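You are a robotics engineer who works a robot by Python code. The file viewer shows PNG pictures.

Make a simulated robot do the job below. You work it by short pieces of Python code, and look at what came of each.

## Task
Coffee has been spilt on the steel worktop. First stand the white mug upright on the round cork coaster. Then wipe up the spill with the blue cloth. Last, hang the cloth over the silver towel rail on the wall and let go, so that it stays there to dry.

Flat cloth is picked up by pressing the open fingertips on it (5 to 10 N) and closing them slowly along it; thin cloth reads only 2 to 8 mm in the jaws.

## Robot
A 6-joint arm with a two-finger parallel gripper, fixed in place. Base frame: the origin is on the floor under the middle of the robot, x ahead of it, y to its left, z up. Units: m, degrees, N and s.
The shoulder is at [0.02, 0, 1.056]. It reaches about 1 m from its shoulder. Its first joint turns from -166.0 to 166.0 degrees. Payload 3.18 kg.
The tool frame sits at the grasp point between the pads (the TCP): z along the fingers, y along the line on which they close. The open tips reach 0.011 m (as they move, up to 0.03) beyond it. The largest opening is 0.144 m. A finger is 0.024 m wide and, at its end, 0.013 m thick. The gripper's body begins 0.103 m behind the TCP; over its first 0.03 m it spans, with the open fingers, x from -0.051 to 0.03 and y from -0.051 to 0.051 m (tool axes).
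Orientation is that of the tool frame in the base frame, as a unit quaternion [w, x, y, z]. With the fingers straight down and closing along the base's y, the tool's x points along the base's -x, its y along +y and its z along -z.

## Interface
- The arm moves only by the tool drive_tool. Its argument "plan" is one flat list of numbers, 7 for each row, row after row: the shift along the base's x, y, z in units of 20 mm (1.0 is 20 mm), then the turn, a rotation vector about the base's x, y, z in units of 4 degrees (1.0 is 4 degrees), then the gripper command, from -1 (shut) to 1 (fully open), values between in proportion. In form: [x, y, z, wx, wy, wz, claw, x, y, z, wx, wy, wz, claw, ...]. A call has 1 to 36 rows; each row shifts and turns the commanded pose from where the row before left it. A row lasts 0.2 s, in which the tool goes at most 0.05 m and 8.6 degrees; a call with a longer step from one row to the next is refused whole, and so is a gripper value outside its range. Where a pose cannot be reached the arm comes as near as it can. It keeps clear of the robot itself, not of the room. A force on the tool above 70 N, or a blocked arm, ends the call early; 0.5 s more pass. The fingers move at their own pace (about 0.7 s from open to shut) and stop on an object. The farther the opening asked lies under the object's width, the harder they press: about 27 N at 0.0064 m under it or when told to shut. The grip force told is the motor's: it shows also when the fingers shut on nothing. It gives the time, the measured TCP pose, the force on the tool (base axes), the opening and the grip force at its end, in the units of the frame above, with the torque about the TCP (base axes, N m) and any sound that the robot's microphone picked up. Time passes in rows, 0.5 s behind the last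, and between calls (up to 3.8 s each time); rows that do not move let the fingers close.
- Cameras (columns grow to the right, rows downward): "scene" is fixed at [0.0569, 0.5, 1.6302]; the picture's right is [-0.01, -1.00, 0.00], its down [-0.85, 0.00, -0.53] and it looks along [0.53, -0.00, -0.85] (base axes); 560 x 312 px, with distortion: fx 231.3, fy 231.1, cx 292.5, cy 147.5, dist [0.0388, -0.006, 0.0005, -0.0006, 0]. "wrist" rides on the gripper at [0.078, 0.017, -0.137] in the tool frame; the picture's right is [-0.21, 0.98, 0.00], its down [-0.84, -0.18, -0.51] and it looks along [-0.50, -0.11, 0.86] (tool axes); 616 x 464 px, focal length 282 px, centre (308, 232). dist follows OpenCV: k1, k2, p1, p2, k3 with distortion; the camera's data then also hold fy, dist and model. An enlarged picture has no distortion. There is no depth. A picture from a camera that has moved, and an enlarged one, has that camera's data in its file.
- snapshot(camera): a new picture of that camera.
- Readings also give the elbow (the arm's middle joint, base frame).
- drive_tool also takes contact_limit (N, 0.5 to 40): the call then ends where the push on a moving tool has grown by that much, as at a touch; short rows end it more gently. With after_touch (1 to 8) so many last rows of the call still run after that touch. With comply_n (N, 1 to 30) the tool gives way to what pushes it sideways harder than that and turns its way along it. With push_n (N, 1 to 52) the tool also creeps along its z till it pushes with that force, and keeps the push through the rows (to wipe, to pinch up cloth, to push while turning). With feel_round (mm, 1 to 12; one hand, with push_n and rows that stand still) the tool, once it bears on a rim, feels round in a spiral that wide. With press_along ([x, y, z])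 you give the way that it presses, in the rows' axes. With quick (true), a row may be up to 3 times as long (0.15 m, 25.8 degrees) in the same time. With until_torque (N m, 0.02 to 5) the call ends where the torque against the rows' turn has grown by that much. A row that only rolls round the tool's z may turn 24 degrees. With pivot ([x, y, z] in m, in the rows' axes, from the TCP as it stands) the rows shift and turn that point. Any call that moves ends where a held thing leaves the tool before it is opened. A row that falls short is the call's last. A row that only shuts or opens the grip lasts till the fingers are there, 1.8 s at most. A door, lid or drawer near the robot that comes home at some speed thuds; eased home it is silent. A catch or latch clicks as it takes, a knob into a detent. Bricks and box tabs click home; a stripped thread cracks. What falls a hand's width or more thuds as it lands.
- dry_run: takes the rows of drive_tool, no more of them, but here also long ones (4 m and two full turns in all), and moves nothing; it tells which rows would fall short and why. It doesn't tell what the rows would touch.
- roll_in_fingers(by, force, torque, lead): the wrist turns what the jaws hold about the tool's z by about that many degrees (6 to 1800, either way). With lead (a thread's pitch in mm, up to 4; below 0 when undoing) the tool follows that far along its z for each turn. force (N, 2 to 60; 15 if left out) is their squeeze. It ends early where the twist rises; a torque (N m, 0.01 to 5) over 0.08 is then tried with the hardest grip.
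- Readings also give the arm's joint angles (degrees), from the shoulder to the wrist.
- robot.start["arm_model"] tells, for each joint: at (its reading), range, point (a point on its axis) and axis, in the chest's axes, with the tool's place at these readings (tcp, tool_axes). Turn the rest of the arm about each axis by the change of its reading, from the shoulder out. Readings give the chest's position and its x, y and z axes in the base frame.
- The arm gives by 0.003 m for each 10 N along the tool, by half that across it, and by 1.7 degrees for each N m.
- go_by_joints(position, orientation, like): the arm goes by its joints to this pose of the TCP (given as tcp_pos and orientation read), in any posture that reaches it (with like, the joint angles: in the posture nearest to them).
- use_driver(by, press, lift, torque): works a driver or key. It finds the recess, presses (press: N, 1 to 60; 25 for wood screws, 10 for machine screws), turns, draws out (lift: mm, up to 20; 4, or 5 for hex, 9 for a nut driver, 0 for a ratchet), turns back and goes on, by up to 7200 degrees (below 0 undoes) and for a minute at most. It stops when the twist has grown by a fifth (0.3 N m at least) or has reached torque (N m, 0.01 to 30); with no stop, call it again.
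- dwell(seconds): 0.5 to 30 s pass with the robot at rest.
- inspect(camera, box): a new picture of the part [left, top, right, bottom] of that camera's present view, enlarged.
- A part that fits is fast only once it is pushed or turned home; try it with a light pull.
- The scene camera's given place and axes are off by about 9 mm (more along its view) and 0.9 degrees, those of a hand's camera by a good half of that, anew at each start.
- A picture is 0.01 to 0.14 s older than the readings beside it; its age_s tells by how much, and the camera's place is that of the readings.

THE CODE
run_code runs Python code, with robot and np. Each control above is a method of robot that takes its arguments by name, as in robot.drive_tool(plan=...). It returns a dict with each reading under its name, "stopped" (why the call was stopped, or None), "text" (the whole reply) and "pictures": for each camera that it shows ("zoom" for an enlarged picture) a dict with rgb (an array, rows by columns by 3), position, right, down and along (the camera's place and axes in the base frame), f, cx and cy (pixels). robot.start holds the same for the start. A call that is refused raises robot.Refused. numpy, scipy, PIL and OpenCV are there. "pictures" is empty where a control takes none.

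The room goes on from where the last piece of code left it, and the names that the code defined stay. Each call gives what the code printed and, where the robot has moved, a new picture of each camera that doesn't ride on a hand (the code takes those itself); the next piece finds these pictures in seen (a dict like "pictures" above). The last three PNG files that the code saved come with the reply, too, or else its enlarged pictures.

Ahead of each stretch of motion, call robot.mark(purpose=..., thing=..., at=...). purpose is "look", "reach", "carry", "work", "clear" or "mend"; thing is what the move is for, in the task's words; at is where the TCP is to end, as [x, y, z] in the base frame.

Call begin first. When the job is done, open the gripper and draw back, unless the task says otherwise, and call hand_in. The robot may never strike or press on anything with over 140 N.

Request:
begin()

```text
The code runs in /workdir/runs/start0.
time: 0.0
tcp_pos: [0.4378, -0.0147, 0.9572]
orientation: [0.0, 0.001, 1.0, 0.0]
contact_force: [0.3, 0.2, -0.5]
torque: [0.06, -0.02, -0.02]
opening: 0.1437
grip_force: 0.0
joint angles: [1.9, 16.1, 0.0, 116.8, 0.0, 47.1, -1.9]
elbow: [0.1658, -0.0048, 1.4259]
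chest position: [0.0003, 0.0002, 1.0558]
chest axes: [[1.0, 0.0, 0.0], [0.0, 1.0, 0.0], [0.0, 0.0, 1.0]]
at 0 s; pictures: scene
```

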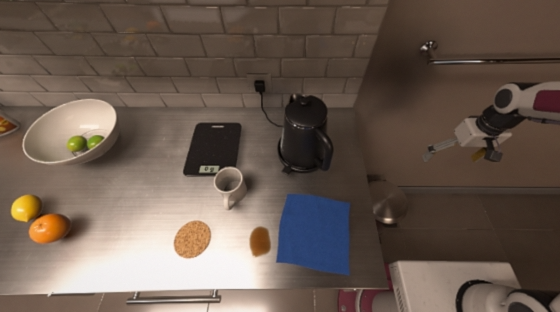

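```python
import json
print({k:(v if k!='pictures' else list(v)) for k,v in robot.start.items()})
from PIL import Image
def save(p,name,s=1):
    im=Image.fromarray(p['rgb'])
    if s!=1: im=im.resize((int(im.width*s),int(im.height*s)),Image.LANCZOS)
    im.save(name)
def info(p): return {k:v for k,v in p.items() if k!='rgb'}
s=robot.snapshot(camera='scene')['pictures']['scene']; print(info(s)); save(s,'scene.png',2.5)
w=robot.snapshot(camera='wrist')['pictures']['wrist']; print(info(w)); save(w,'wrist.png',1.5)
z=robot.inspect(camera='scene',box=[160,150,370,290])['pictures']['zoom']; print(info(z), z['rgb'].shape); save(z,'z.png')
```

```text
{'stopped': None, 'text': 'time: 0.0\ntcp_pos: [0.4378, -0.0147, 0.9572]\norientation: [0.0, 0.001, 1.0, 0.0]\ncontact_force: [0.3, 0.2, -0.5]\ntorque: [0.06, -0.02, -0.02]\nopening: 0.1437\ngrip_force: 0.0\njoint angles: [1.9, 16.1, 0.0, 116.8, 0.0, 47.1, -1.9]\nelbow: [0.1658, -0.0048, 1.4259]\nchest position: [0.0003, 0.0002, 1.0558]\nchest axes: [[1.0, 0.0, 0.0], [0.0, 1.0, 0.0], [0.0, 0.0, 1.0]]', 'time': 0.0, 'tcp_pos': [0.4378, -0.0147, 0.9572], 'orientation': [0.0, 0.001, 1.0, 0.0], 'contact_force': [0.3, 0.2, -0.5], 'torque': [0.06, -0.02, -0.02], 'opening': 0.1437, 'grip_force': 0.0, 'joint angles': [1.9, 16.1, 0.0, 116.8, 0.0, 47.1, -1.9], 'elbow': [0.1658, -0.0048, 1.4259], 'chest position': [0.0003, 0.0002, 1.0558], 'chest axes': [[1.0, 0.0, 0.0], [0.0, 1.0, 0.0], [0.0, 0.0, 1.0]], 'pictures': ['scene', 'wrist'], 'arm_model': {'at': [1.94, 16.14, 0.0, 116.76, 0.0, 47.1, -1.94], 'range': [[-164.0, 164.0], [-84.0, 118.0], [0.0, 0.0], [2.0, 147.0], [-164.0, 164.0], [-115.0, 55.0], [-172.0, 172.0]], 'point': [[0.02, 0.0, -0.1684], [0.02, 0.0, 0.0], [0.0528, -0.0011, 0.1134], [0.1661, -0.0049, 0.3673], [0.271, -0.0085, 0.3221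], [0.4385, -0.0142, 0.1663], [0.4385, -0.0142, 0.0963]], 'axis': [[0.0, 0.0, -1.0], [0.0338, 0.9994, 0.0], [0.0, 0.0, 0.0], [0.0338, 0.9994, 0.0], [0.7321, -0.0248, -0.6807], [0.0338, 0.9994, 0.0], [-0.0001, 0.0, -1.0]], 'slides': [False, False, False, False, False, False, False], 'tcp': [0.4385, -0.0142, -0.0997], 'tool_axes': [[-1.0, 0.0, 0.0001], [0.0, 1.0, 0.0], [-0.0001, 0.0, -1.0]]}}
{'position': array([0.0569, 0.5   , 1.6302]), 'right': array([-0.0053, -1.    ,  0.    ]), 'down': array([-0.8465,  0.0045, -0.5324]), 'along': array([ 0.5324, -0.0028, -0.8465]), 'f': 231.3, 'cx': 292.5, 'cy': 147.5, 'fy': 231.1, 'dist': array([ 0.0388, -0.006 ,  0.0005, -0.0006,  0.    ]), 'model': 'radial', 'age_s': 0.076}
{'position': array([3.5910e-01, 7.0000e-04, 1.0935e+00]), 'right': array([ 2.105e-01,  9.776e-01, -6.000e-04]), 'down': array([ 0.8423, -0.181 ,  0.5077]), 'along': array([ 0.4963, -0.1073, -0.8615]), 'f': 282.2, 'cx': 308.0, 'cy': 232.0, 'age_s': 0.049}
{'position': array([0.0569, 0.5   , 1.6302]), 'right': array([-0.0053, -1.    ,  0.    ]), 'down': array([-0.8465,  0.0045, -0.5324]), 'along': array([ 0.5324, -0.0028, -0.8465]), 'f': 522.1, 'cx': 340.4, 'cy': -5.5, 'age_s': 0.076} (312, 560, 3)
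at 0 s; pictures: scene.png, wrist.png, z.png
```

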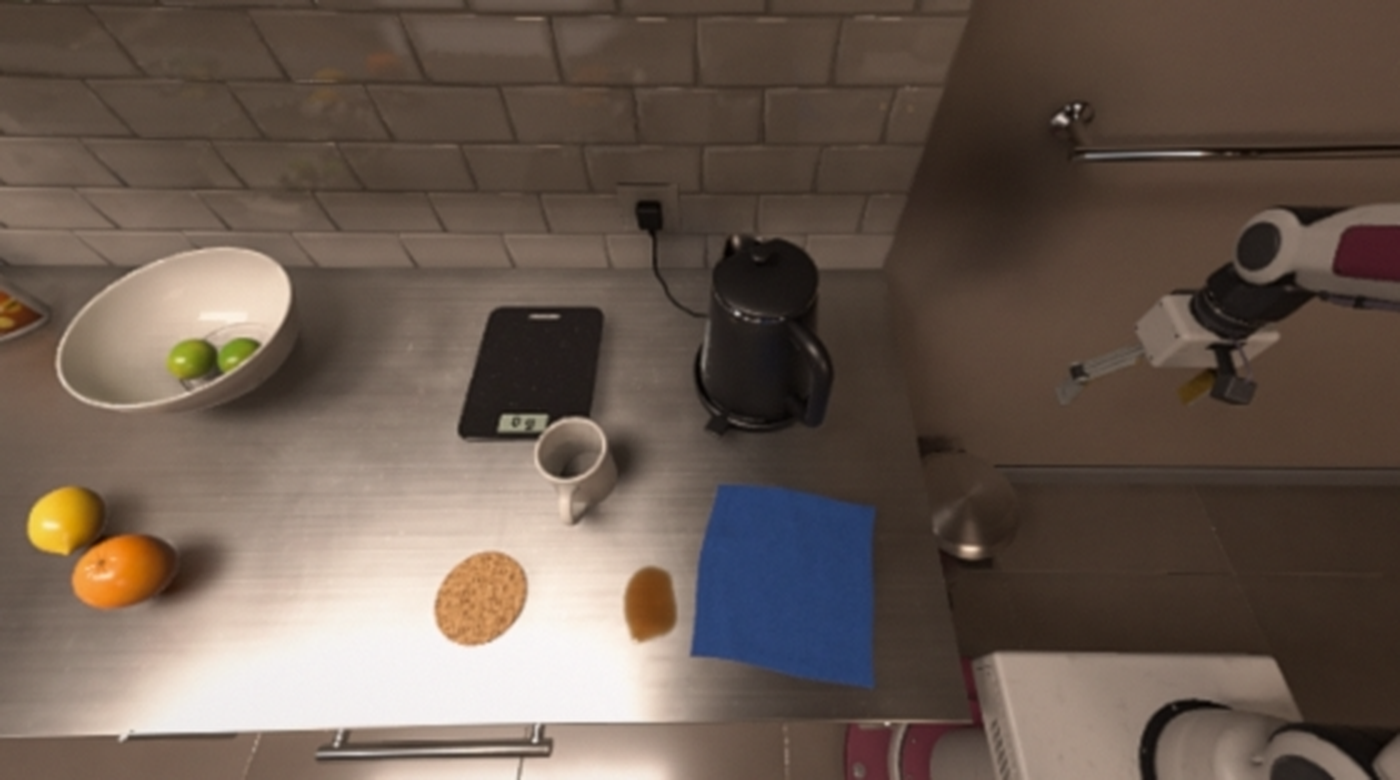

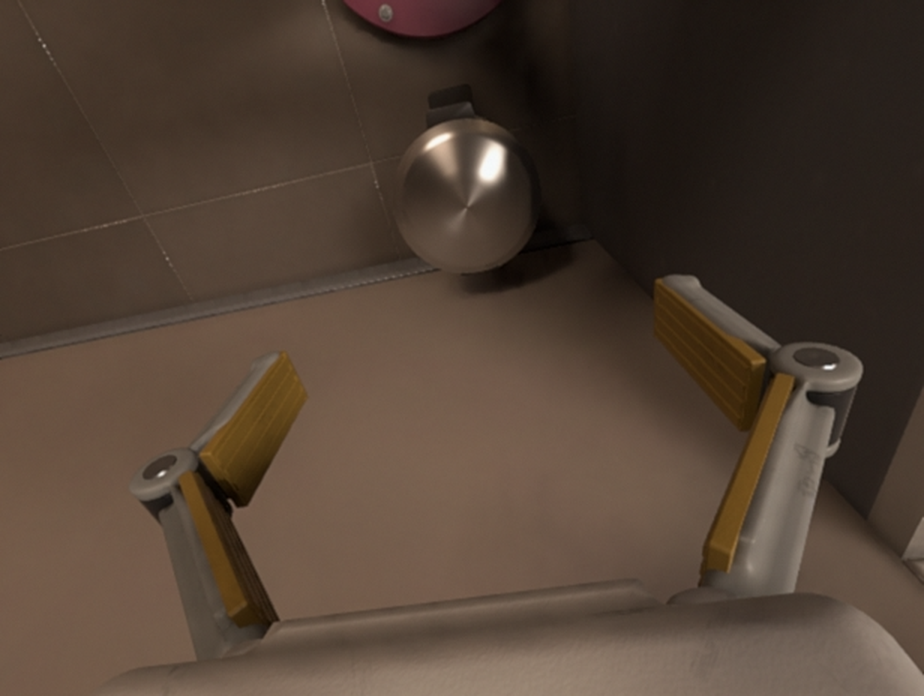

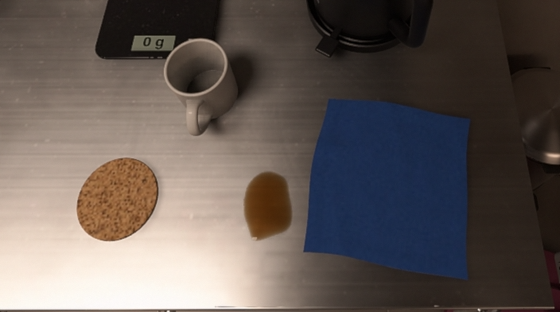

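```python
def zoom(cam,box,name,s=2):
    z=robot.inspect(camera=cam,box=box)['pictures']['zoom']; save(z,name,s); print(name,{k:v for k,v in info(z).items() if k in('f','cx','cy')},z['rgb'].shape); return z
zm=zoom('scene',[185,160,280,213],'zm.png')
zr=zoom('scene',[400,10,560,100],'zr.png')
zg=zoom('scene',[400,90,560,180],'zg.png')
S0=s;W0=w
```

```text
zm.png {'f': 1361.4, 'cx': 630.1, 'cy': -72.8} (312, 560, 3)
zr.png {'f': 807.7, 'cx': -354.7, 'cy': 472.1} (312, 560, 3)
zg.png {'f': 807.7, 'cx': -356.6, 'cy': 199.1} (312, 560, 3)
at 0 s; pictures: zm.png, zr.png, zg.png
```

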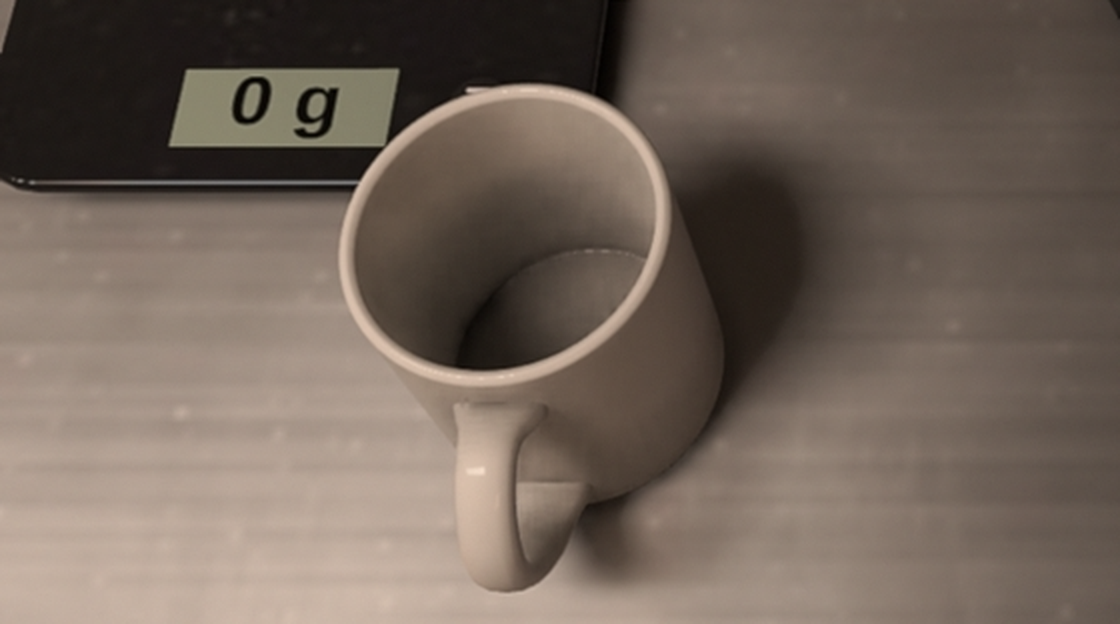

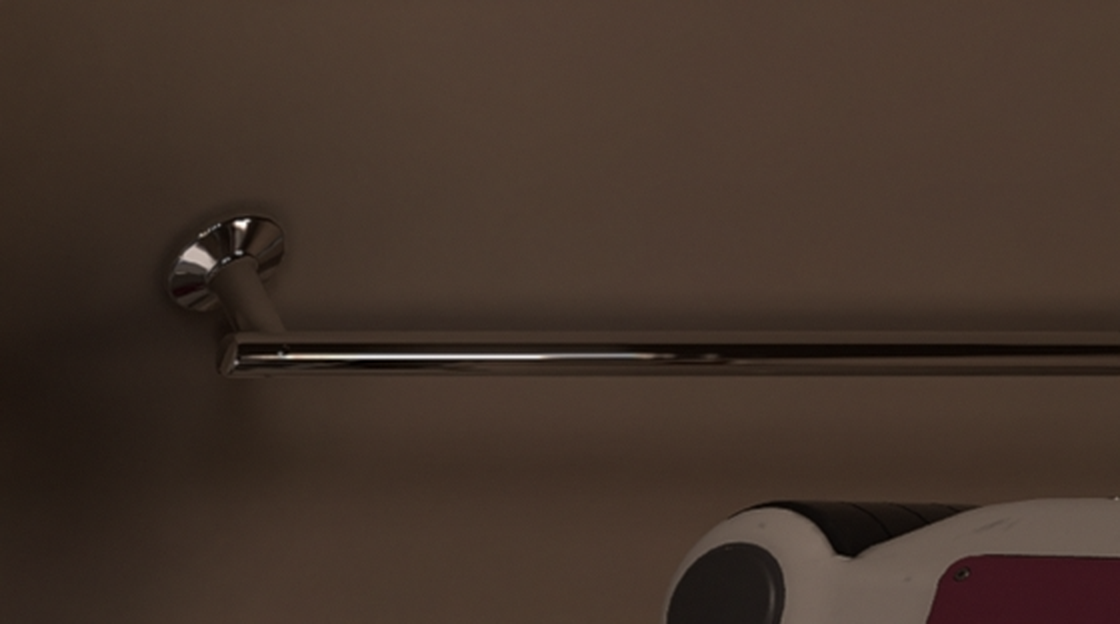

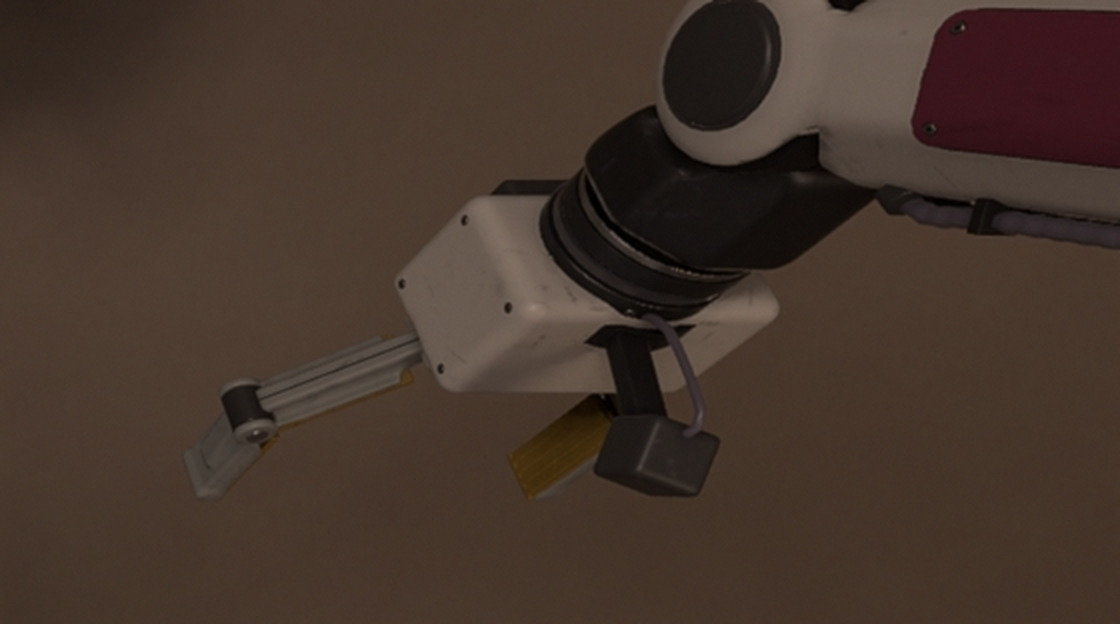

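```python
import cv2
def ray(p,u,v):
    if 'dist' in p and p.get('dist') is not None:
        K=np.array([[p['f'],0,p['cx']],[0,p['fy'],p['cy']],[0,0,1]])
        x,y=cv2.undistortPoints(np.array([[[u,v]]],float),K,np.array(p['dist']))[0,0]
    else:
        x=(u-p['cx'])/p['f'];y=(v-p['cy'])/p['f']
    d=np.array(p['along'])+x*np.array(p['right'])+y*np.array(p['down'])
    return np.array(p['position']),d/np.linalg.norm(d)
def hit(p,u,v,val,ax=2):
    o,d=ray(p,u,v); return o+d*(val-o[ax])/d[ax]
def proj(p,P):
    q=np.array(P)-p['position']; x=q@p['right']/(q@p['along']); y=q@p['down']/(q@p['along'])
    if p.get('dist') is not None:
        k1,k2,p1,p2,k3=p['dist']; r2=x*x+y*y; g=1+k1*r2+k2*r2*r2
        x,y=x*g+2*p1*x*y+p2*(r2+2*x*x), y*g+p1*(r2+2*y*y)+2*p2*x*y
    return np.array([p['cx']+p['f']*x,p['cy']+p.get('fy',p['f'])*y])
def tri(*rs):
    A=np.zeros((3,3));b=np.zeros(3)
    for o,d in rs:
        M=np.eye(3)-np.outer(d,d);A+=M;b+=M@o
    P=np.linalg.solve(A,b)
    return P,[float(np.linalg.norm(np.cross(P-o,d))) for o,d in rs]
np.set_printoptions(precision=4,suppress=True)
print('skirt floor scene',hit(S0,1200/2.5,484/2.5,0))
print('skirt floor wrist',hit(W0,200/1.5,300/1.5,0),hit(W0,10/1.5,338/1.5,0),hit(W0,560/1.5,231/1.5,0))
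print('bin',tri(ray(S0,968/2.5,499/2.5),ray(W0,466/1.5,207/1.5)))
for X in (0.74,0.76,0.78,0.8,0.82,.85):
    print(X,'back edge',hit(S0,800/2.5,268/2.5,X,0),hit(S0,885/2.5,268/2.5,X,0),'flange',hit(zr,226/2,262/2,X,0))
for sy in(1,-1):
  for sx in (1,-1):
    print(proj(zg,[0.4378+sx*.012,-0.0147+sy*.072,0.9572-.011])*2)
```

```text
skirt floor scene [ 0.6802 -0.8642  0.    ]
skirt floor wrist [ 0.6811 -0.8228  0.    ] [ 0.6743 -1.4361  0.    ] [ 0.6998  0.1852 -0.    ]
bin (array([ 0.5045, -0.0274,  0.379 ]), [0.0057918676860547, 0.005791867686054774])
0.74 back edge [0.74   0.377  0.8721] [0.74   0.2294 0.8708] flange [0.74   0.0503 1.1513]
0.76 back edge [0.76   0.3734 0.8499] [0.76   0.2215 0.8485] flange [0.76   0.0372 1.1373]
0.78 back edge [0.78   0.3698 0.8277] [0.78   0.2136 0.8263] flange [0.78   0.024  1.1233]
0.8 back edge [0.8    0.3662 0.8055] [0.8    0.2056 0.8041] flange [0.8    0.0109 1.1093]
0.82 back edge [0.82   0.3625 0.7833] [0.82   0.1977 0.7818] flange [ 0.82   -0.0023  1.0953]
0.85 back edge [0.85   0.3571 0.75  ] [0.85   0.1858 0.7485] flange [ 0.85   -0.0221  1.0742]
[188.4351 458.7287]
[203.5335 501.9811]
[482.4913 457.3725]
[502.4173 500.5801]
at 0 s; pictures: none, as the robot has not moved
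```

```python
zc=zoom('scene',[160,212,255,265],'zc.png')
zs=zoom('scene',[235,185,385,280],'zs.png')
zk=zoom('scene',[340,150,480,228],'zk.png')
for H in (0.90,0.92):
    print('H',H)
    for n,(u,v) in dict(coaster=(481,598),spill=(650,604),c1=(720,486),c2=(875,507),c3=(873,687),c4=(692,655),kettle=(760,375),frontedge=(700,723),corner=(972,722),backcorner=(885,268),scale=(460,437),scale2=(588,437)).items():
        print(n,hit(S0,u/2.5,v/2.5,H))
```

```text
zc.png {'f': 1365.6, 'cx': 774.5, 'cy': -375.1} (312, 560, 3)
zs.png {'f': 769.8, 'cx': 222.2, 'cy': -124.0} (312, 560, 3)
zk.png {'f': 928.5, 'cx': -183.7, 'cy': -9.7} (312, 560, 3)
H 0.9
coaster [0.1976 0.7948 0.9   ]
spill [0.1883 0.5952 0.9   ]
c1 [0.3331 0.5134 0.9   ]
c2 [0.3041 0.313  0.9   ]
c3 [0.1026 0.3441 0.9   ]
c4 [0.1344 0.5438 0.9   ]
kettle [0.505 0.455 0.9  ]
frontedge [0.07   0.5331 0.9   ]
corner [0.071  0.2438 0.9   ]
backcorner [0.7137 0.2398 0.9   ]
scale [0.4071 0.8715 0.9   ]
scale2 [0.4055 0.6965 0.9   ]
H 0.92
coaster [0.1938 0.7867 0.92  ]
spill [0.1847 0.5926 0.92  ]
c1 [0.3256 0.513  0.92  ]
c2 [0.2973 0.3181 0.92  ]
c3 [0.1013 0.3484 0.92  ]
c4 [0.1322 0.5426 0.92  ]
kettle [0.4927 0.4563 0.92  ]
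frontedge [0.0697 0.5322 0.92  ]
corner [0.0706 0.2508 0.92  ]
backcorner [0.6957 0.2469 0.92  ]
scale [0.3975 0.8613 0.92  ]
scale2 [0.396  0.6911 0.92  ]
at 0 s; pictures: zc.png, zs.png, zk.png
```

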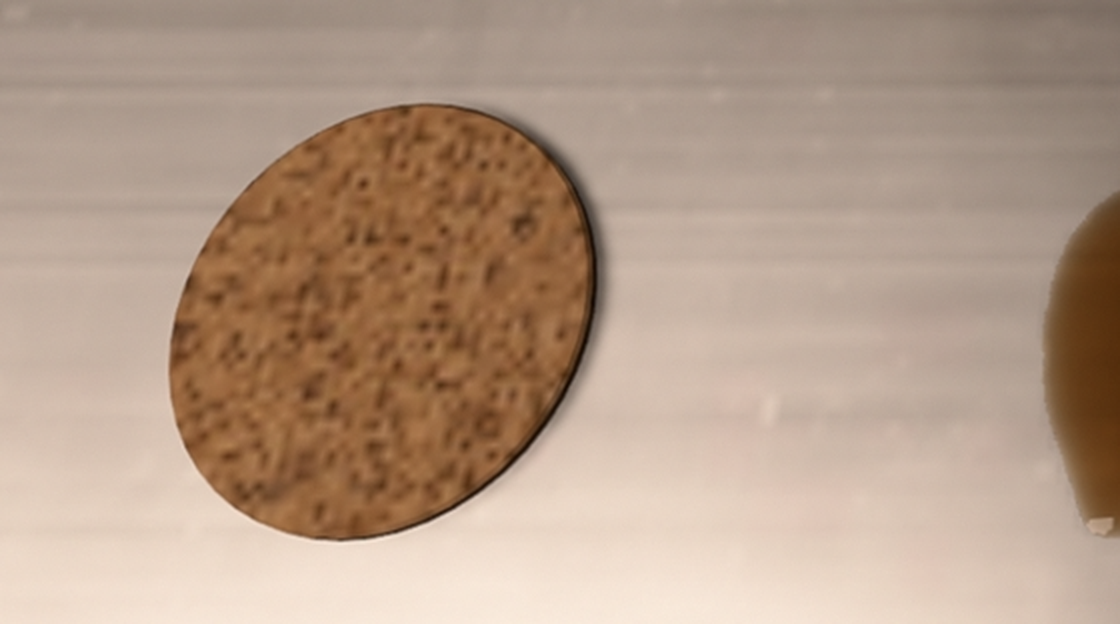

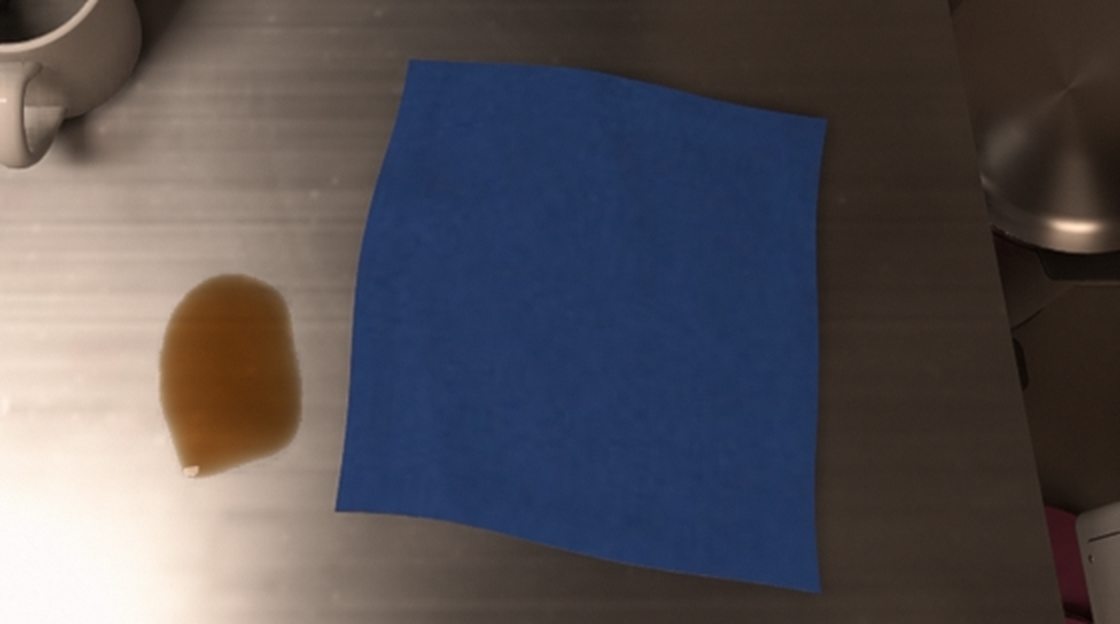

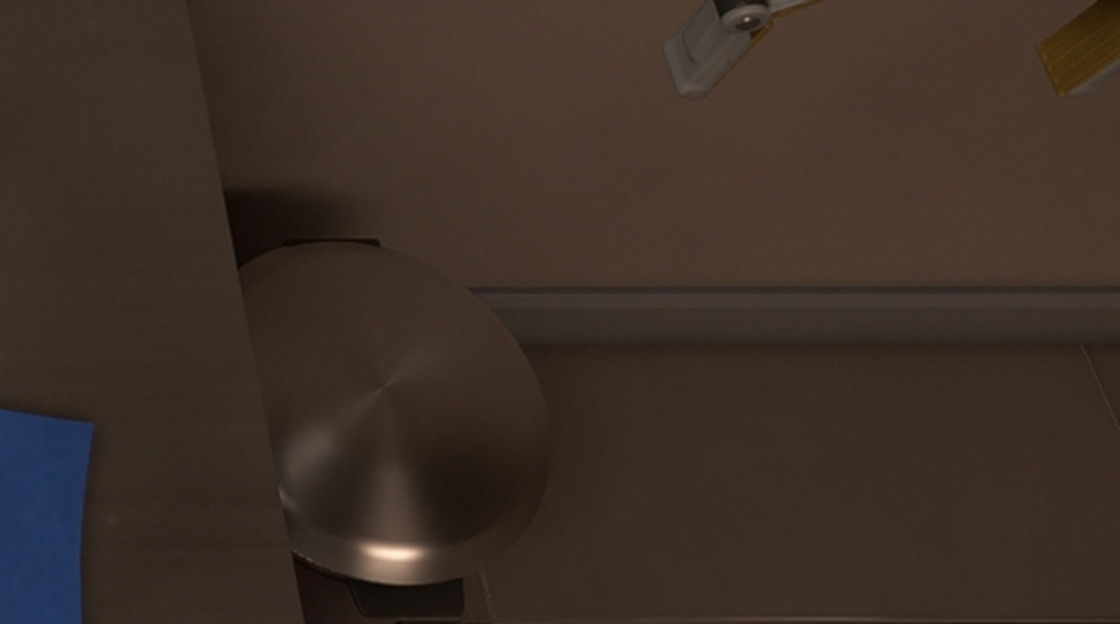

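```python
from scipy.optimize import least_squares
from scipy.spatial.transform import Rotation as Rot, Slerp
def circ(P):
    P=np.array(P)[:,:2]; A=np.c_[2*P,np.ones(len(P))]; b=(P**2).sum(1); s=np.linalg.lstsq(A,b,rcond=None)[0]
    r=np.sqrt(s[2]+s[0]**2+s[1]**2); return s[:2],r,np.std(np.linalg.norm(P-s[:2],axis=1))
rim=[(339,260),(362,180),(420,120),(530,85),(620,113),(664,175),(670,225),(640,300),(570,362),(480,386),(400,362),(355,315)]
base=[(724,365),(712,418),(680,460),(640,485),(600,501)]
for z in (0.99,1.0,1.01,1.02,1.03): print(z,circ([hit(zm,u/2,v/2,z) for u,v in rim]))
for z in (0.9,.91,.92):
    B=np.array([hit(zm,u/2,v/2,z) for u,v in base]); print(z,circ(B))
    for zt in np.arange(z+.07,z+.12,.01):
        c,r,_=circ([hit(zm,u/2,v/2,zt) for u,v in rim]); print('  ',round(zt,3),r,np.linalg.norm(B[:,:2]-c,axis=1))
co=[(169,370),(200,250),(300,145),(425,103),(530,140),(592,260),(560,395),(470,495),(340,540),(220,490)]
for z in (.905,.925): print(circ([hit(zc,u/2,v/2,z) for u,v in co]))
print('handle',hit(zm,250,205,1.0),hit(zm,245,280,.975))
# kettle top
for z in (1.1,1.12,1.14,1.16): print(hit(S0,762/2.5,250/2.5,z))
```

```text
0.99 (array([0.3471, 0.6913]), np.float64(0.04161803822558764), np.float64(0.00020024148371099678))
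1.0 (array([0.3426, 0.6883]), np.float64(0.04096795952790138), np.float64(0.0001971136879641816))
1.01 (array([0.3381, 0.6853]), np.float64(0.04031788083022304), np.float64(0.0001939858922173546))
1.02 (array([0.3335, 0.6823]), np.float64(0.0396678021325376), np.float64(0.000190858096470552))
1.03 (array([0.329 , 0.6794]), np.float64(0.03901772343485966), np.float64(0.00018773030072375416))
0.9 (array([0.3432, 0.6871]), np.float64(0.03691034344242097), np.float64(0.0003175460727582645))
   0.97 0.0429181956209456 [0.0479 0.052  0.0533 0.0527 0.0523]
   0.98 0.04226811692325978 [0.0442 0.0472 0.048  0.0472 0.0471]
   0.99 0.04161803822558764 [0.0409 0.0425 0.0427 0.0418 0.0419]
   1.0 0.04096795952790138 [0.038  0.0381 0.0375 0.0364 0.0368]
   1.01 0.04031788083022304 [0.0358 0.034  0.0323 0.031  0.0318]
   1.02 0.0396678021325376 [0.0343 0.0303 0.0272 0.0256 0.027 ]
0.91 (array([0.3393, 0.6846]), np.float64(0.0364048607877521), np.float64(0.00031319731799589847))
   0.98 0.04226811692325978 [0.0469 0.0508 0.0521 0.0514 0.0511]
   0.99 0.04161803822558764 [0.0432 0.046  0.0468 0.046  0.0459]
   1.0 0.04096795952790138 [0.0399 0.0414 0.0415 0.0406 0.0407]
   1.01 0.04031788083022304 [0.0372 0.037  0.0363 0.0352 0.0356]
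   1.02 0.0396678021325376 [0.035  0.0329 0.0311 0.0297 0.0307]
   1.03 0.03901772343485966 [0.0336 0.0293 0.026  0.0243 0.0259]
0.92 (array([0.3354, 0.682 ]), np.float64(0.0358993781331237), np.float64(0.00030884856323323915))
   0.99 0.04161803822558764 [0.0459 0.0496 0.0509 0.0502 0.0499]
   1.0 0.04096795952790138 [0.0422 0.0448 0.0455 0.0448 0.0447]
   1.01 0.04031788083022304 [0.039  0.0403 0.0403 0.0393 0.0395]
   1.02 0.0396678021325376 [0.0363 0.0359 0.035  0.0339 0.0345]
   1.03 0.03901772343485966 [0.0343 0.0319 0.0299 0.0285 0.0295]
   1.04 0.038367644737172954 [0.033  0.0283 0.0248 0.0231 0.0248]
(array([0.1981, 0.7931]), np.float64(0.051915898266420527), np.float64(0.0003859698375024528))
(array([0.1942, 0.785 ]), np.float64(0.05048413052602183), np.float64(0.00037532533012510887))
handle [0.2952 0.683  1.    ] [0.2662 0.6872 0.975 ]
[0.5646 0.4591 1.1   ]
[0.5454 0.4607 1.12  ]
[0.5263 0.4622 1.14  ]
[0.5071 0.4637 1.16  ]
at 0 s; pictures: none, as the robot has not moved
```

```python
from scipy.interpolate import CubicSpline, PchipInterpolator
from scipy.spatial.transform import RotationSpline
R0=Rot.from_matrix(np.diag([-1,1,-1.]))
def ori(az,tilt=0,roll=0):
    # fingers lean toward azimuth az by tilt; roll = extra yaw of the hand before leaning
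    return Rot.from_euler('z',az,degrees=True)*Rot.from_euler('y',-tilt,degrees=True)*Rot.from_euler('z',roll,degrees=True)*R0
def q2r(q): return Rot.from_quat([q[1],q[2],q[3],q[0]])
last=robot.start
def pose(): return np.array(last['tcp_pos']),q2r(last['orientation'])
def claw(w): return float(np.clip(2*w/0.144-1,-1,1))
def path(wps,g0,g1=None,v=0.04,w=6.5,start=None,nmin=3,gspan=(0,1)):
    p0,r0=start if start else pose()
    P=np.array([p0]+[x[0] for x in wps],float); Rs=Rot.concatenate([r0]+[x[1] for x in wps])
    d=[max(np.linalg.norm(P[i+1]-P[i])/v,np.degrees((Rs[i+1]*Rs[i].inv()).magnitude())/w,1e-3) for i in range(len(P)-1)]
    t=np.r_[0,np.cumsum(d)]
    cs=CubicSpline(t,P,bc_type='natural'); 
    rv=np.array([(r*r0.inv()).as_rotvec() for r in Rs]); rc=PchipInterpolator(t,rv)
    rs=lambda x: Rot.from_rotvec(rc(x))*r0
    tt=np.linspace(0,t[-1],400); pp=cs(tt); rr=rs(tt)
    c=np.r_[0,np.cumsum(np.maximum(np.linalg.norm(np.diff(pp,axis=0),axis=1)/v,np.degrees((rr[1:]*rr[:-1].inv()).magnitude())/w)+1e-9)]
    n=nmin
    while True:
        k=np.arange(n); sp=np.minimum(1,np.minimum(k+.7,n-k-.3)/3.0)
        if sp.sum()>=c[-1]: break
        n+=1
    s=np.r_[0,np.cumsum(sp)]/sp.sum()*c[-1]; ts=np.interp(s,c,tt)
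    pp=cs(ts); rr=rs(ts)
    if g1 is None: g1=g0
    rows=[]
    for i in range(n):
        f=np.clip(((i+1)/n-gspan[0])/(gspan[1]-gspan[0]),0,1)
        rows.append(list((pp[i+1]-pp[i])/.02)+list(np.degrees((rr[i+1]*rr[i].inv()).as_rotvec())/4)+[g0+(g1-g0)*f])
    return np.array(rows),pp,rr
def flat(rows): return [float(x) for x in np.array(rows).ravel()]
def drive(rows,**k):
    global last
    last=robot.drive_tool(plan=flat(rows),**k); print(last['text'].split('chest position')[0]); return last
AM=robot.start['arm_model']; CH=np.array([0,0,1.056])
def fk(q):
    T=np.eye(4); pts=[]
    for i in range(7):
        a=np.array(AM['axis'][i]); p=np.array(AM['point'][i])
        pts.append(T[:3,:3]@p+T[:3,3]+CH)
        if np.linalg.norm(a)<.5: continue
        R=Rot.from_rotvec(a/np.linalg.norm(a)*np.radians(q[i]-AM['at'][i])).as_matrix()
        M=np.eye(4);M[:3,:3]=R;M[:3,3]=p-R@p;T=T@M
    return T[:3,:3]@np.array(AM['tcp'])+T[:3,3]+CH, Rot.from_matrix(T[:3,:3]@np.array(AM['tool_axes']).T),np.array(pts)
idx=[0,1,3,4,5,6]
def ik(p,r,q0):
    lo=np.array(AM['range'])[idx,0];hi=np.array(AM['range'])[idx,1]
    def f(x):
        q=np.zeros(7);q[idx]=x;a,b,_=fk(q);return np.r_[(a-p)*1000,np.degrees((b*r.inv()).as_rotvec())*3]
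    s=least_squares(f,np.clip(np.array(q0)[idx],lo+.01,hi-.01),bounds=(lo,hi));q=np.zeros(7);q[idx]=s.x;return q,np.linalg.norm(s.fun)
def check(pp,rr,q=None,every=2):
    q=last['joint angles'] if q is None else q
    for i in range(len(pp)):
        q,e=ik(pp[i],rr[i],q)
        if i%every==0 or i==len(pp)-1 or e>1: print(i,pp[i],np.round(q[idx]),round(e,1))
    return q
Rm=ori(40,35); mug=np.array([.339,.685,.975]); zt=Rm.apply([0,0,1])
pre=mug-zt*.125
rows,pp,rr=path([([.385,.17,1.03],ori(12,14)),([.265,.40,1.08],ori(28,28)),(pre,Rm)],1,v=.045)
print(len(rows)); q=check(pp,rr)
print(ik(mug,Rm,q)); print(ik(np.array([.196,.79,1.01]),ori(60,35),q))
print(ik(np.array([.23,.49,.94]),ori(-9),q),ik(np.array([.23,.49,1.0]),ori(-9),q),ik(np.array([.23,.66,.94]),ori(-9),q))
print(robot.dry_run(plan=flat(rows))['text'])
for z in (1.0,1.05,1.1,1.13): print('kettle handle',hit(S0,825/2.5,380/2.5,z),hit(S0,815/2.5,424/2.5,z))
```

```text
19
0 [ 0.4378 -0.0147  0.9572] [  2.  16. 117.   0.  47.  -2.] 0.0
2 [0.4316 0.0169 0.9704] [ -2.  13. 119.   0.  46.   0.] 0.0
4 [0.414  0.0917 1.0008] [-14.   6. 123.  -1.  43.   8.] 0.0
6 [0.3856 0.1687 1.0296] [-27.   1. 124.  -5.  42.  19.] 0.0
8 [0.3443 0.2418 1.0524] [-42.  -3. 125. -12.  41.  33.] 0.0
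10 [0.3001 0.3148 1.0691] [-57.  -3. 123. -20.  41.  47.] 0.0
12 [0.2665 0.3941 1.0795] [-68.   2. 118. -27.  42.  58.] 0.0
14 [0.2581 0.4804 1.0826] [-73.  11. 107. -30.  42.  60.] 0.0
16 [0.2688 0.5666 1.0807] [-75.  21.  94. -31.  42.  57.] 0.0
18 [0.2819 0.629  1.0779] [-75.  29.  82. -29.  43.  52.] 0.0
19 [0.2841 0.6389 1.0774] [-75.  30.  80. -28.  43.  51.] 0.0
(array([-71.001 ,  44.4661,   0.    ,  72.2549, -30.0544,  36.145 ,
        51.2494]), np.float64(3.7392851364754927e-13))
(array([-81.3836,  50.9885,   0.    ,  53.3162, -17.5389,  43.9459,
        30.6015]), np.float64(2.5393358975972966e-13))
(array([-66.8054,  31.4175,   0.    ,  94.3887,   0.0002,  54.1881,
        75.8053]), np.float64(1.6290503045029476e-10)) (array([-66.8058,  24.6669,   0.    ,  95.6382,  -0.0006,  55.    ,
        75.806 ]), np.float64(14.911782956963723)) (array([-72.3529,  46.627 ,   0.    ,  67.6672,  -0.0015,  55.    ,
        81.3533]), np.float64(33.832812084513094))
every row is in reach
kettle handle [0.4357 0.3789 1.    ] [0.3735 0.3967 1.    ]
kettle handle [0.4057 0.3885 1.05  ] [0.3484 0.4049 1.05  ]
kettle handle [0.3756 0.3981 1.1   ] [0.3232 0.4131 1.1   ]
kettle handle [0.3576 0.4038 1.13  ] [0.3082 0.418  1.13  ]
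at 0 s; pictures: scene
```

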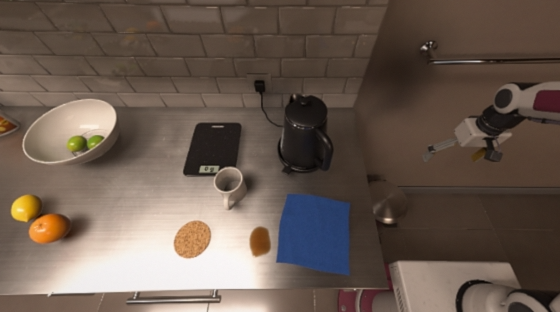

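```python
rows,pp,rr=path([([.375,.17,1.03],ori(12,14)),([.25,.41,1.08],ori(28,28)),(pre,Rm)],1,v=.045)
robot.mark(purpose='reach',thing='white mug',at=[float(x) for x in mug])
drive(rows)
W1=robot.snapshot(camera='wrist')['pictures']['wrist']; save(W1,'w1.png',2); print(info(W1))
zg1=zoom('scene',[170,120,340,215],'zg1.png'); P1=pose()
```

```text
time: 4.5
tcp_pos: [0.284, 0.6397, 1.0785]
orientation: [0.283, -0.326, 0.896, 0.101]
contact_force: [-0.2, 0.7, 0.7]
torque: [0.01, -0.01, -0.01]
opening: 0.1437
grip_force: 0.0
joint angles: [-74.8, 30.6, 0.0, 79.4, -28.4, 43.9, 50.9]
elbow: [0.0801, 0.2236, 1.3776]
joints allow a turn about the tool's z of: [120.0, -220.0]

{'position': array([0.1662, 0.5602, 1.1459]), 'right': array([-0.496 ,  0.8606,  0.1156]), 'down': array([0.4197, 0.1211, 0.8995]), 'along': array([ 0.7602,  0.4947, -0.4213]), 'f': 282.2, 'cx': 308.0, 'cy': 232.0, 'age_s': 0.053}
zg1.png {'f': 761.1, 'cx': 401.1, 'cy': 90.5} (312, 560, 3)
at 4 s; pictures: scene, w1.png, zg1.png
```

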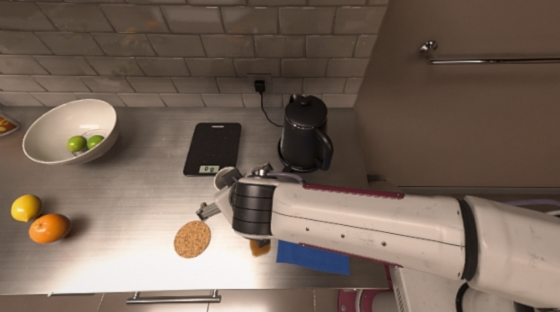

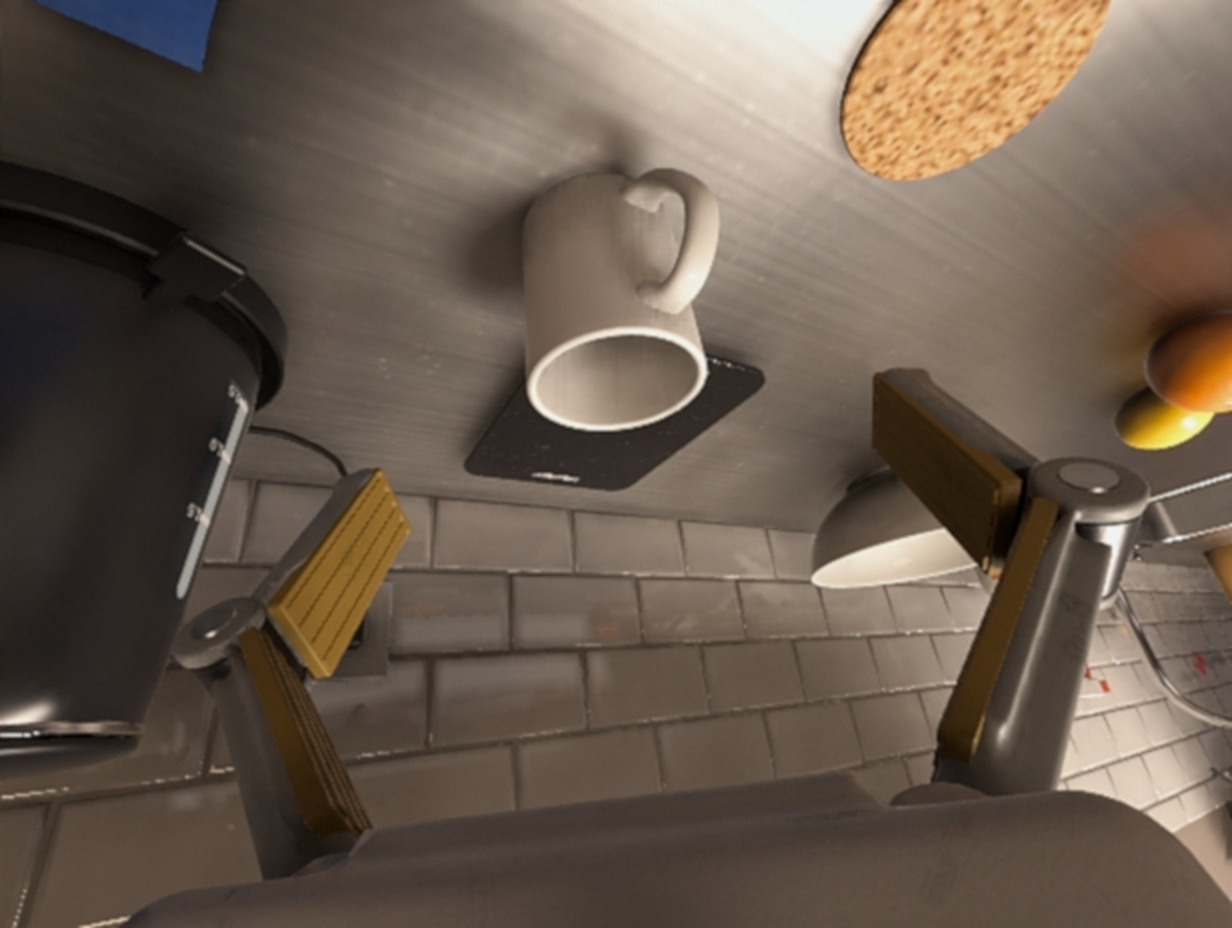

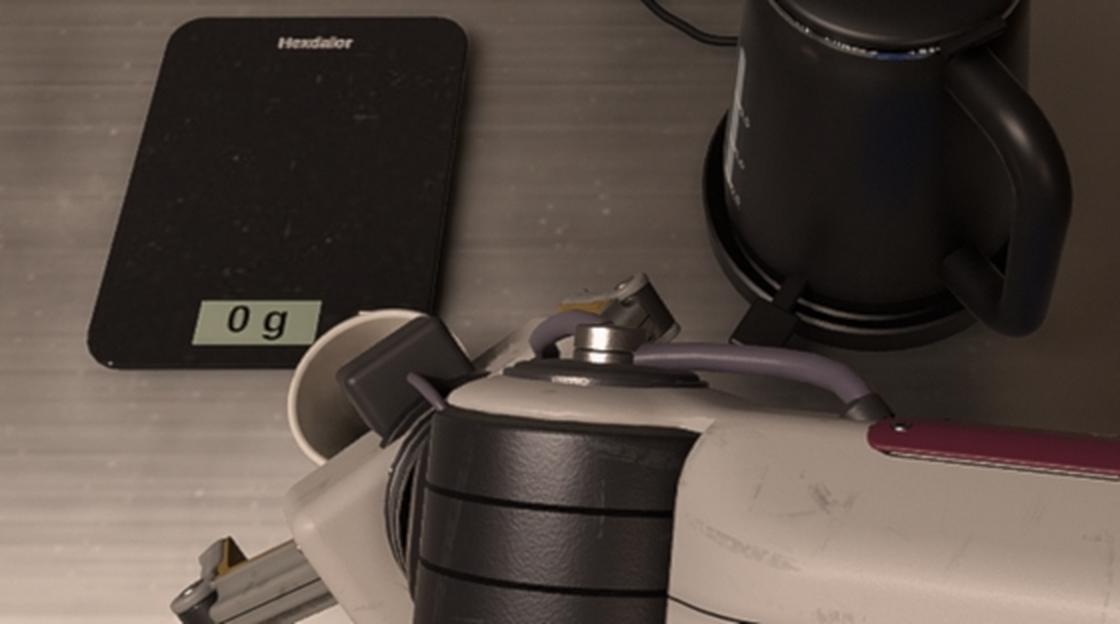

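```python
wm=zoom('wrist',[220,75,410,225],'wm.png',2)
rimw=[(527,388),(540,357),(575,335),(625,326),(675,335),(707,367),(695,398),(655,421),(605,431),(560,425),(535,408)]
for z in (0.98,0.99,1.0,1.01,1.02): print(z,circ([hit(W1,u/2,v/2,z) for u,v in rimw]),circ([hit(zm,u/2,v/2,z) for u,v in rim]))
print('cloth corner',tri(ray(zs,410/2,60/2),ray(W1,202/2,72/2)))
print('logo',tri(ray(zg1,315/2,43/2),ray(W1,555/2,477/2)))
cow=[(893,2),(858,55),(842,115),(860,163),(905,180),(970,162),(1040,110),(1090,50),(1110,2)]
for z in (.89,.90,.91,.92): print(z,circ([hit(W1,u/2,v/2,z) for u,v in cow]),circ([hit(zc,u/2,v/2,z) for u,v in co]))
for z in (.89,.9,.91,.92): print('wall',hit(W1,500/2,503/2,z),hit(W1,780/2,529/2,z),hit(W1,260/2,480/2,z))
# fingertips in the wrist picture
for sy in(1,-1):
  for sx in (1,-1):
    print(proj(W1,P1[0]+P1[1].apply([sx*.011,sy*.0718,.011]))*2)
```

```text
wm.png {'f': 873.0, 'cx': 286.3, 'cy': 485.7} (464, 616, 3)
0.98 (array([0.3794, 0.7061]), np.float64(0.04919221251828849), np.float64(0.0007628984610466113)) (array([0.3517, 0.6943]), np.float64(0.04226811692325978), np.float64(0.00020336927945780736))
0.99 (array([0.3666, 0.6973]), np.float64(0.04622703997349181), np.float64(0.0007169130203566443)) (array([0.3471, 0.6913]), np.float64(0.04161803822558764), np.float64(0.00020024148371099678))
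1.0 (array([0.3537, 0.6885]), np.float64(0.04326186742869468), np.float64(0.000670927579666684)) (array([0.3426, 0.6883]), np.float64(0.04096795952790138), np.float64(0.0001971136879641816))
1.01 (array([0.3409, 0.6797]), np.float64(0.04029669488387219), np.float64(0.000624942138976686)) (array([0.3381, 0.6853]), np.float64(0.04031788083022304), np.float64(0.0001939858922173546))
1.02 (array([0.328 , 0.6709]), np.float64(0.03733152233906811), np.float64(0.0005789566982867183)) (array([0.3335, 0.6823]), np.float64(0.0396678021325376), np.float64(0.000190858096470552))
cloth corner (array([0.3254, 0.5164, 0.9282]), [0.001630787850487485, 0.0016307878504874084])
logo (array([0.5936, 0.7742, 0.9308]), [0.0036920533718104906, 0.003692053371810556])
0.89 (array([0.2085, 0.8079]), np.float64(0.05645454849341455), np.float64(0.0009488175918323065)) (array([0.201 , 0.7992]), np.float64(0.052989724071698885), np.float64(0.0003939532180354766))
0.9 (array([0.2068, 0.7982]), np.float64(0.05424843092821837), np.float64(0.0009117399211862997)) (array([0.1991, 0.7951]), np.float64(0.05227384020151739), np.float64(0.00038863096434679724))
0.91 (array([0.2052, 0.7886]), np.float64(0.052042313363021155), np.float64(0.0008746622505402025)) (array([0.1971, 0.7911]), np.float64(0.05155795633131051), np.float64(0.0003833087106581236))
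0.92 (array([0.2035, 0.7789]), np.float64(0.04983619579782611), np.float64(0.000837584579894184)) (array([0.1952, 0.787 ]), np.float64(0.050842072461121934), np.float64(0.0003779864569694456))
wall [0.7618 0.7782 0.89  ] [0.7646 1.2436 0.89  ] [0.7585 0.5358 0.89  ]
wall [0.7385 0.7697 0.9   ] [0.7412 1.2169 0.9   ] [0.7354 0.5368 0.9   ]
wall [0.7152 0.7612 0.91  ] [0.7179 1.1902 0.91  ] [0.7122 0.5377 0.91  ]
wall [0.6919 0.7526 0.92  ] [0.6945 1.1634 0.92  ] [0.6891 0.5387 0.92  ]
[873.6315 356.3211]
[872.3254 427.064 ]
[381.1817 452.2735]
[409.8587 511.1542]
at 4 s; pictures: wm.png
```

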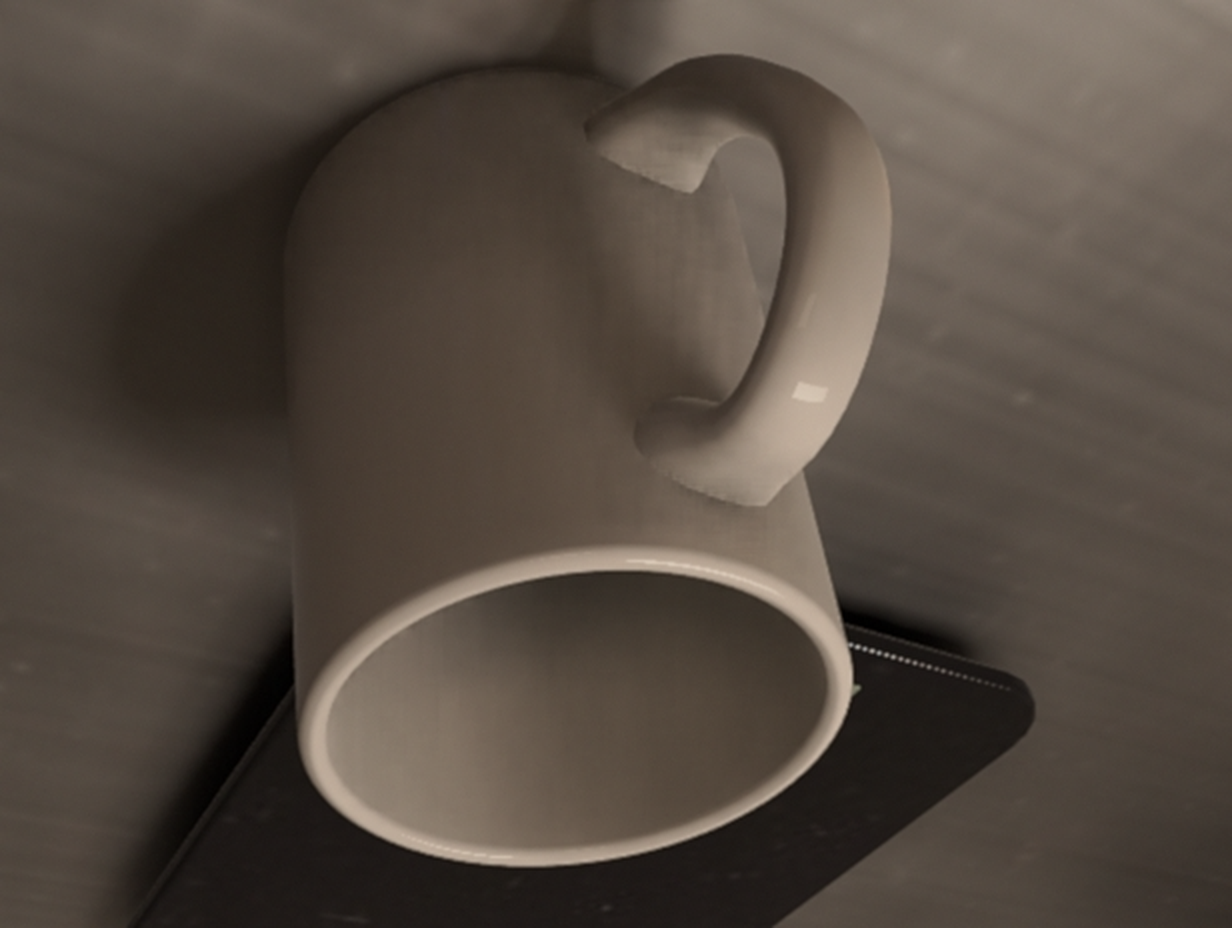

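```python
wl=zoom('wrist',[120,220,260,350],'wl.png',2); wr=zoom('wrist',[400,170,560,300],'wr.png',2)
```

```text
wl.png {'f': 1007.3, 'cx': 729.2, 'cy': 42.8} (464, 616, 3)
wr.png {'f': 1007.3, 'cx': -305.9, 'cy': 221.3} (464, 616, 3)
at 4 s; pictures: wl.png, wr.png
```

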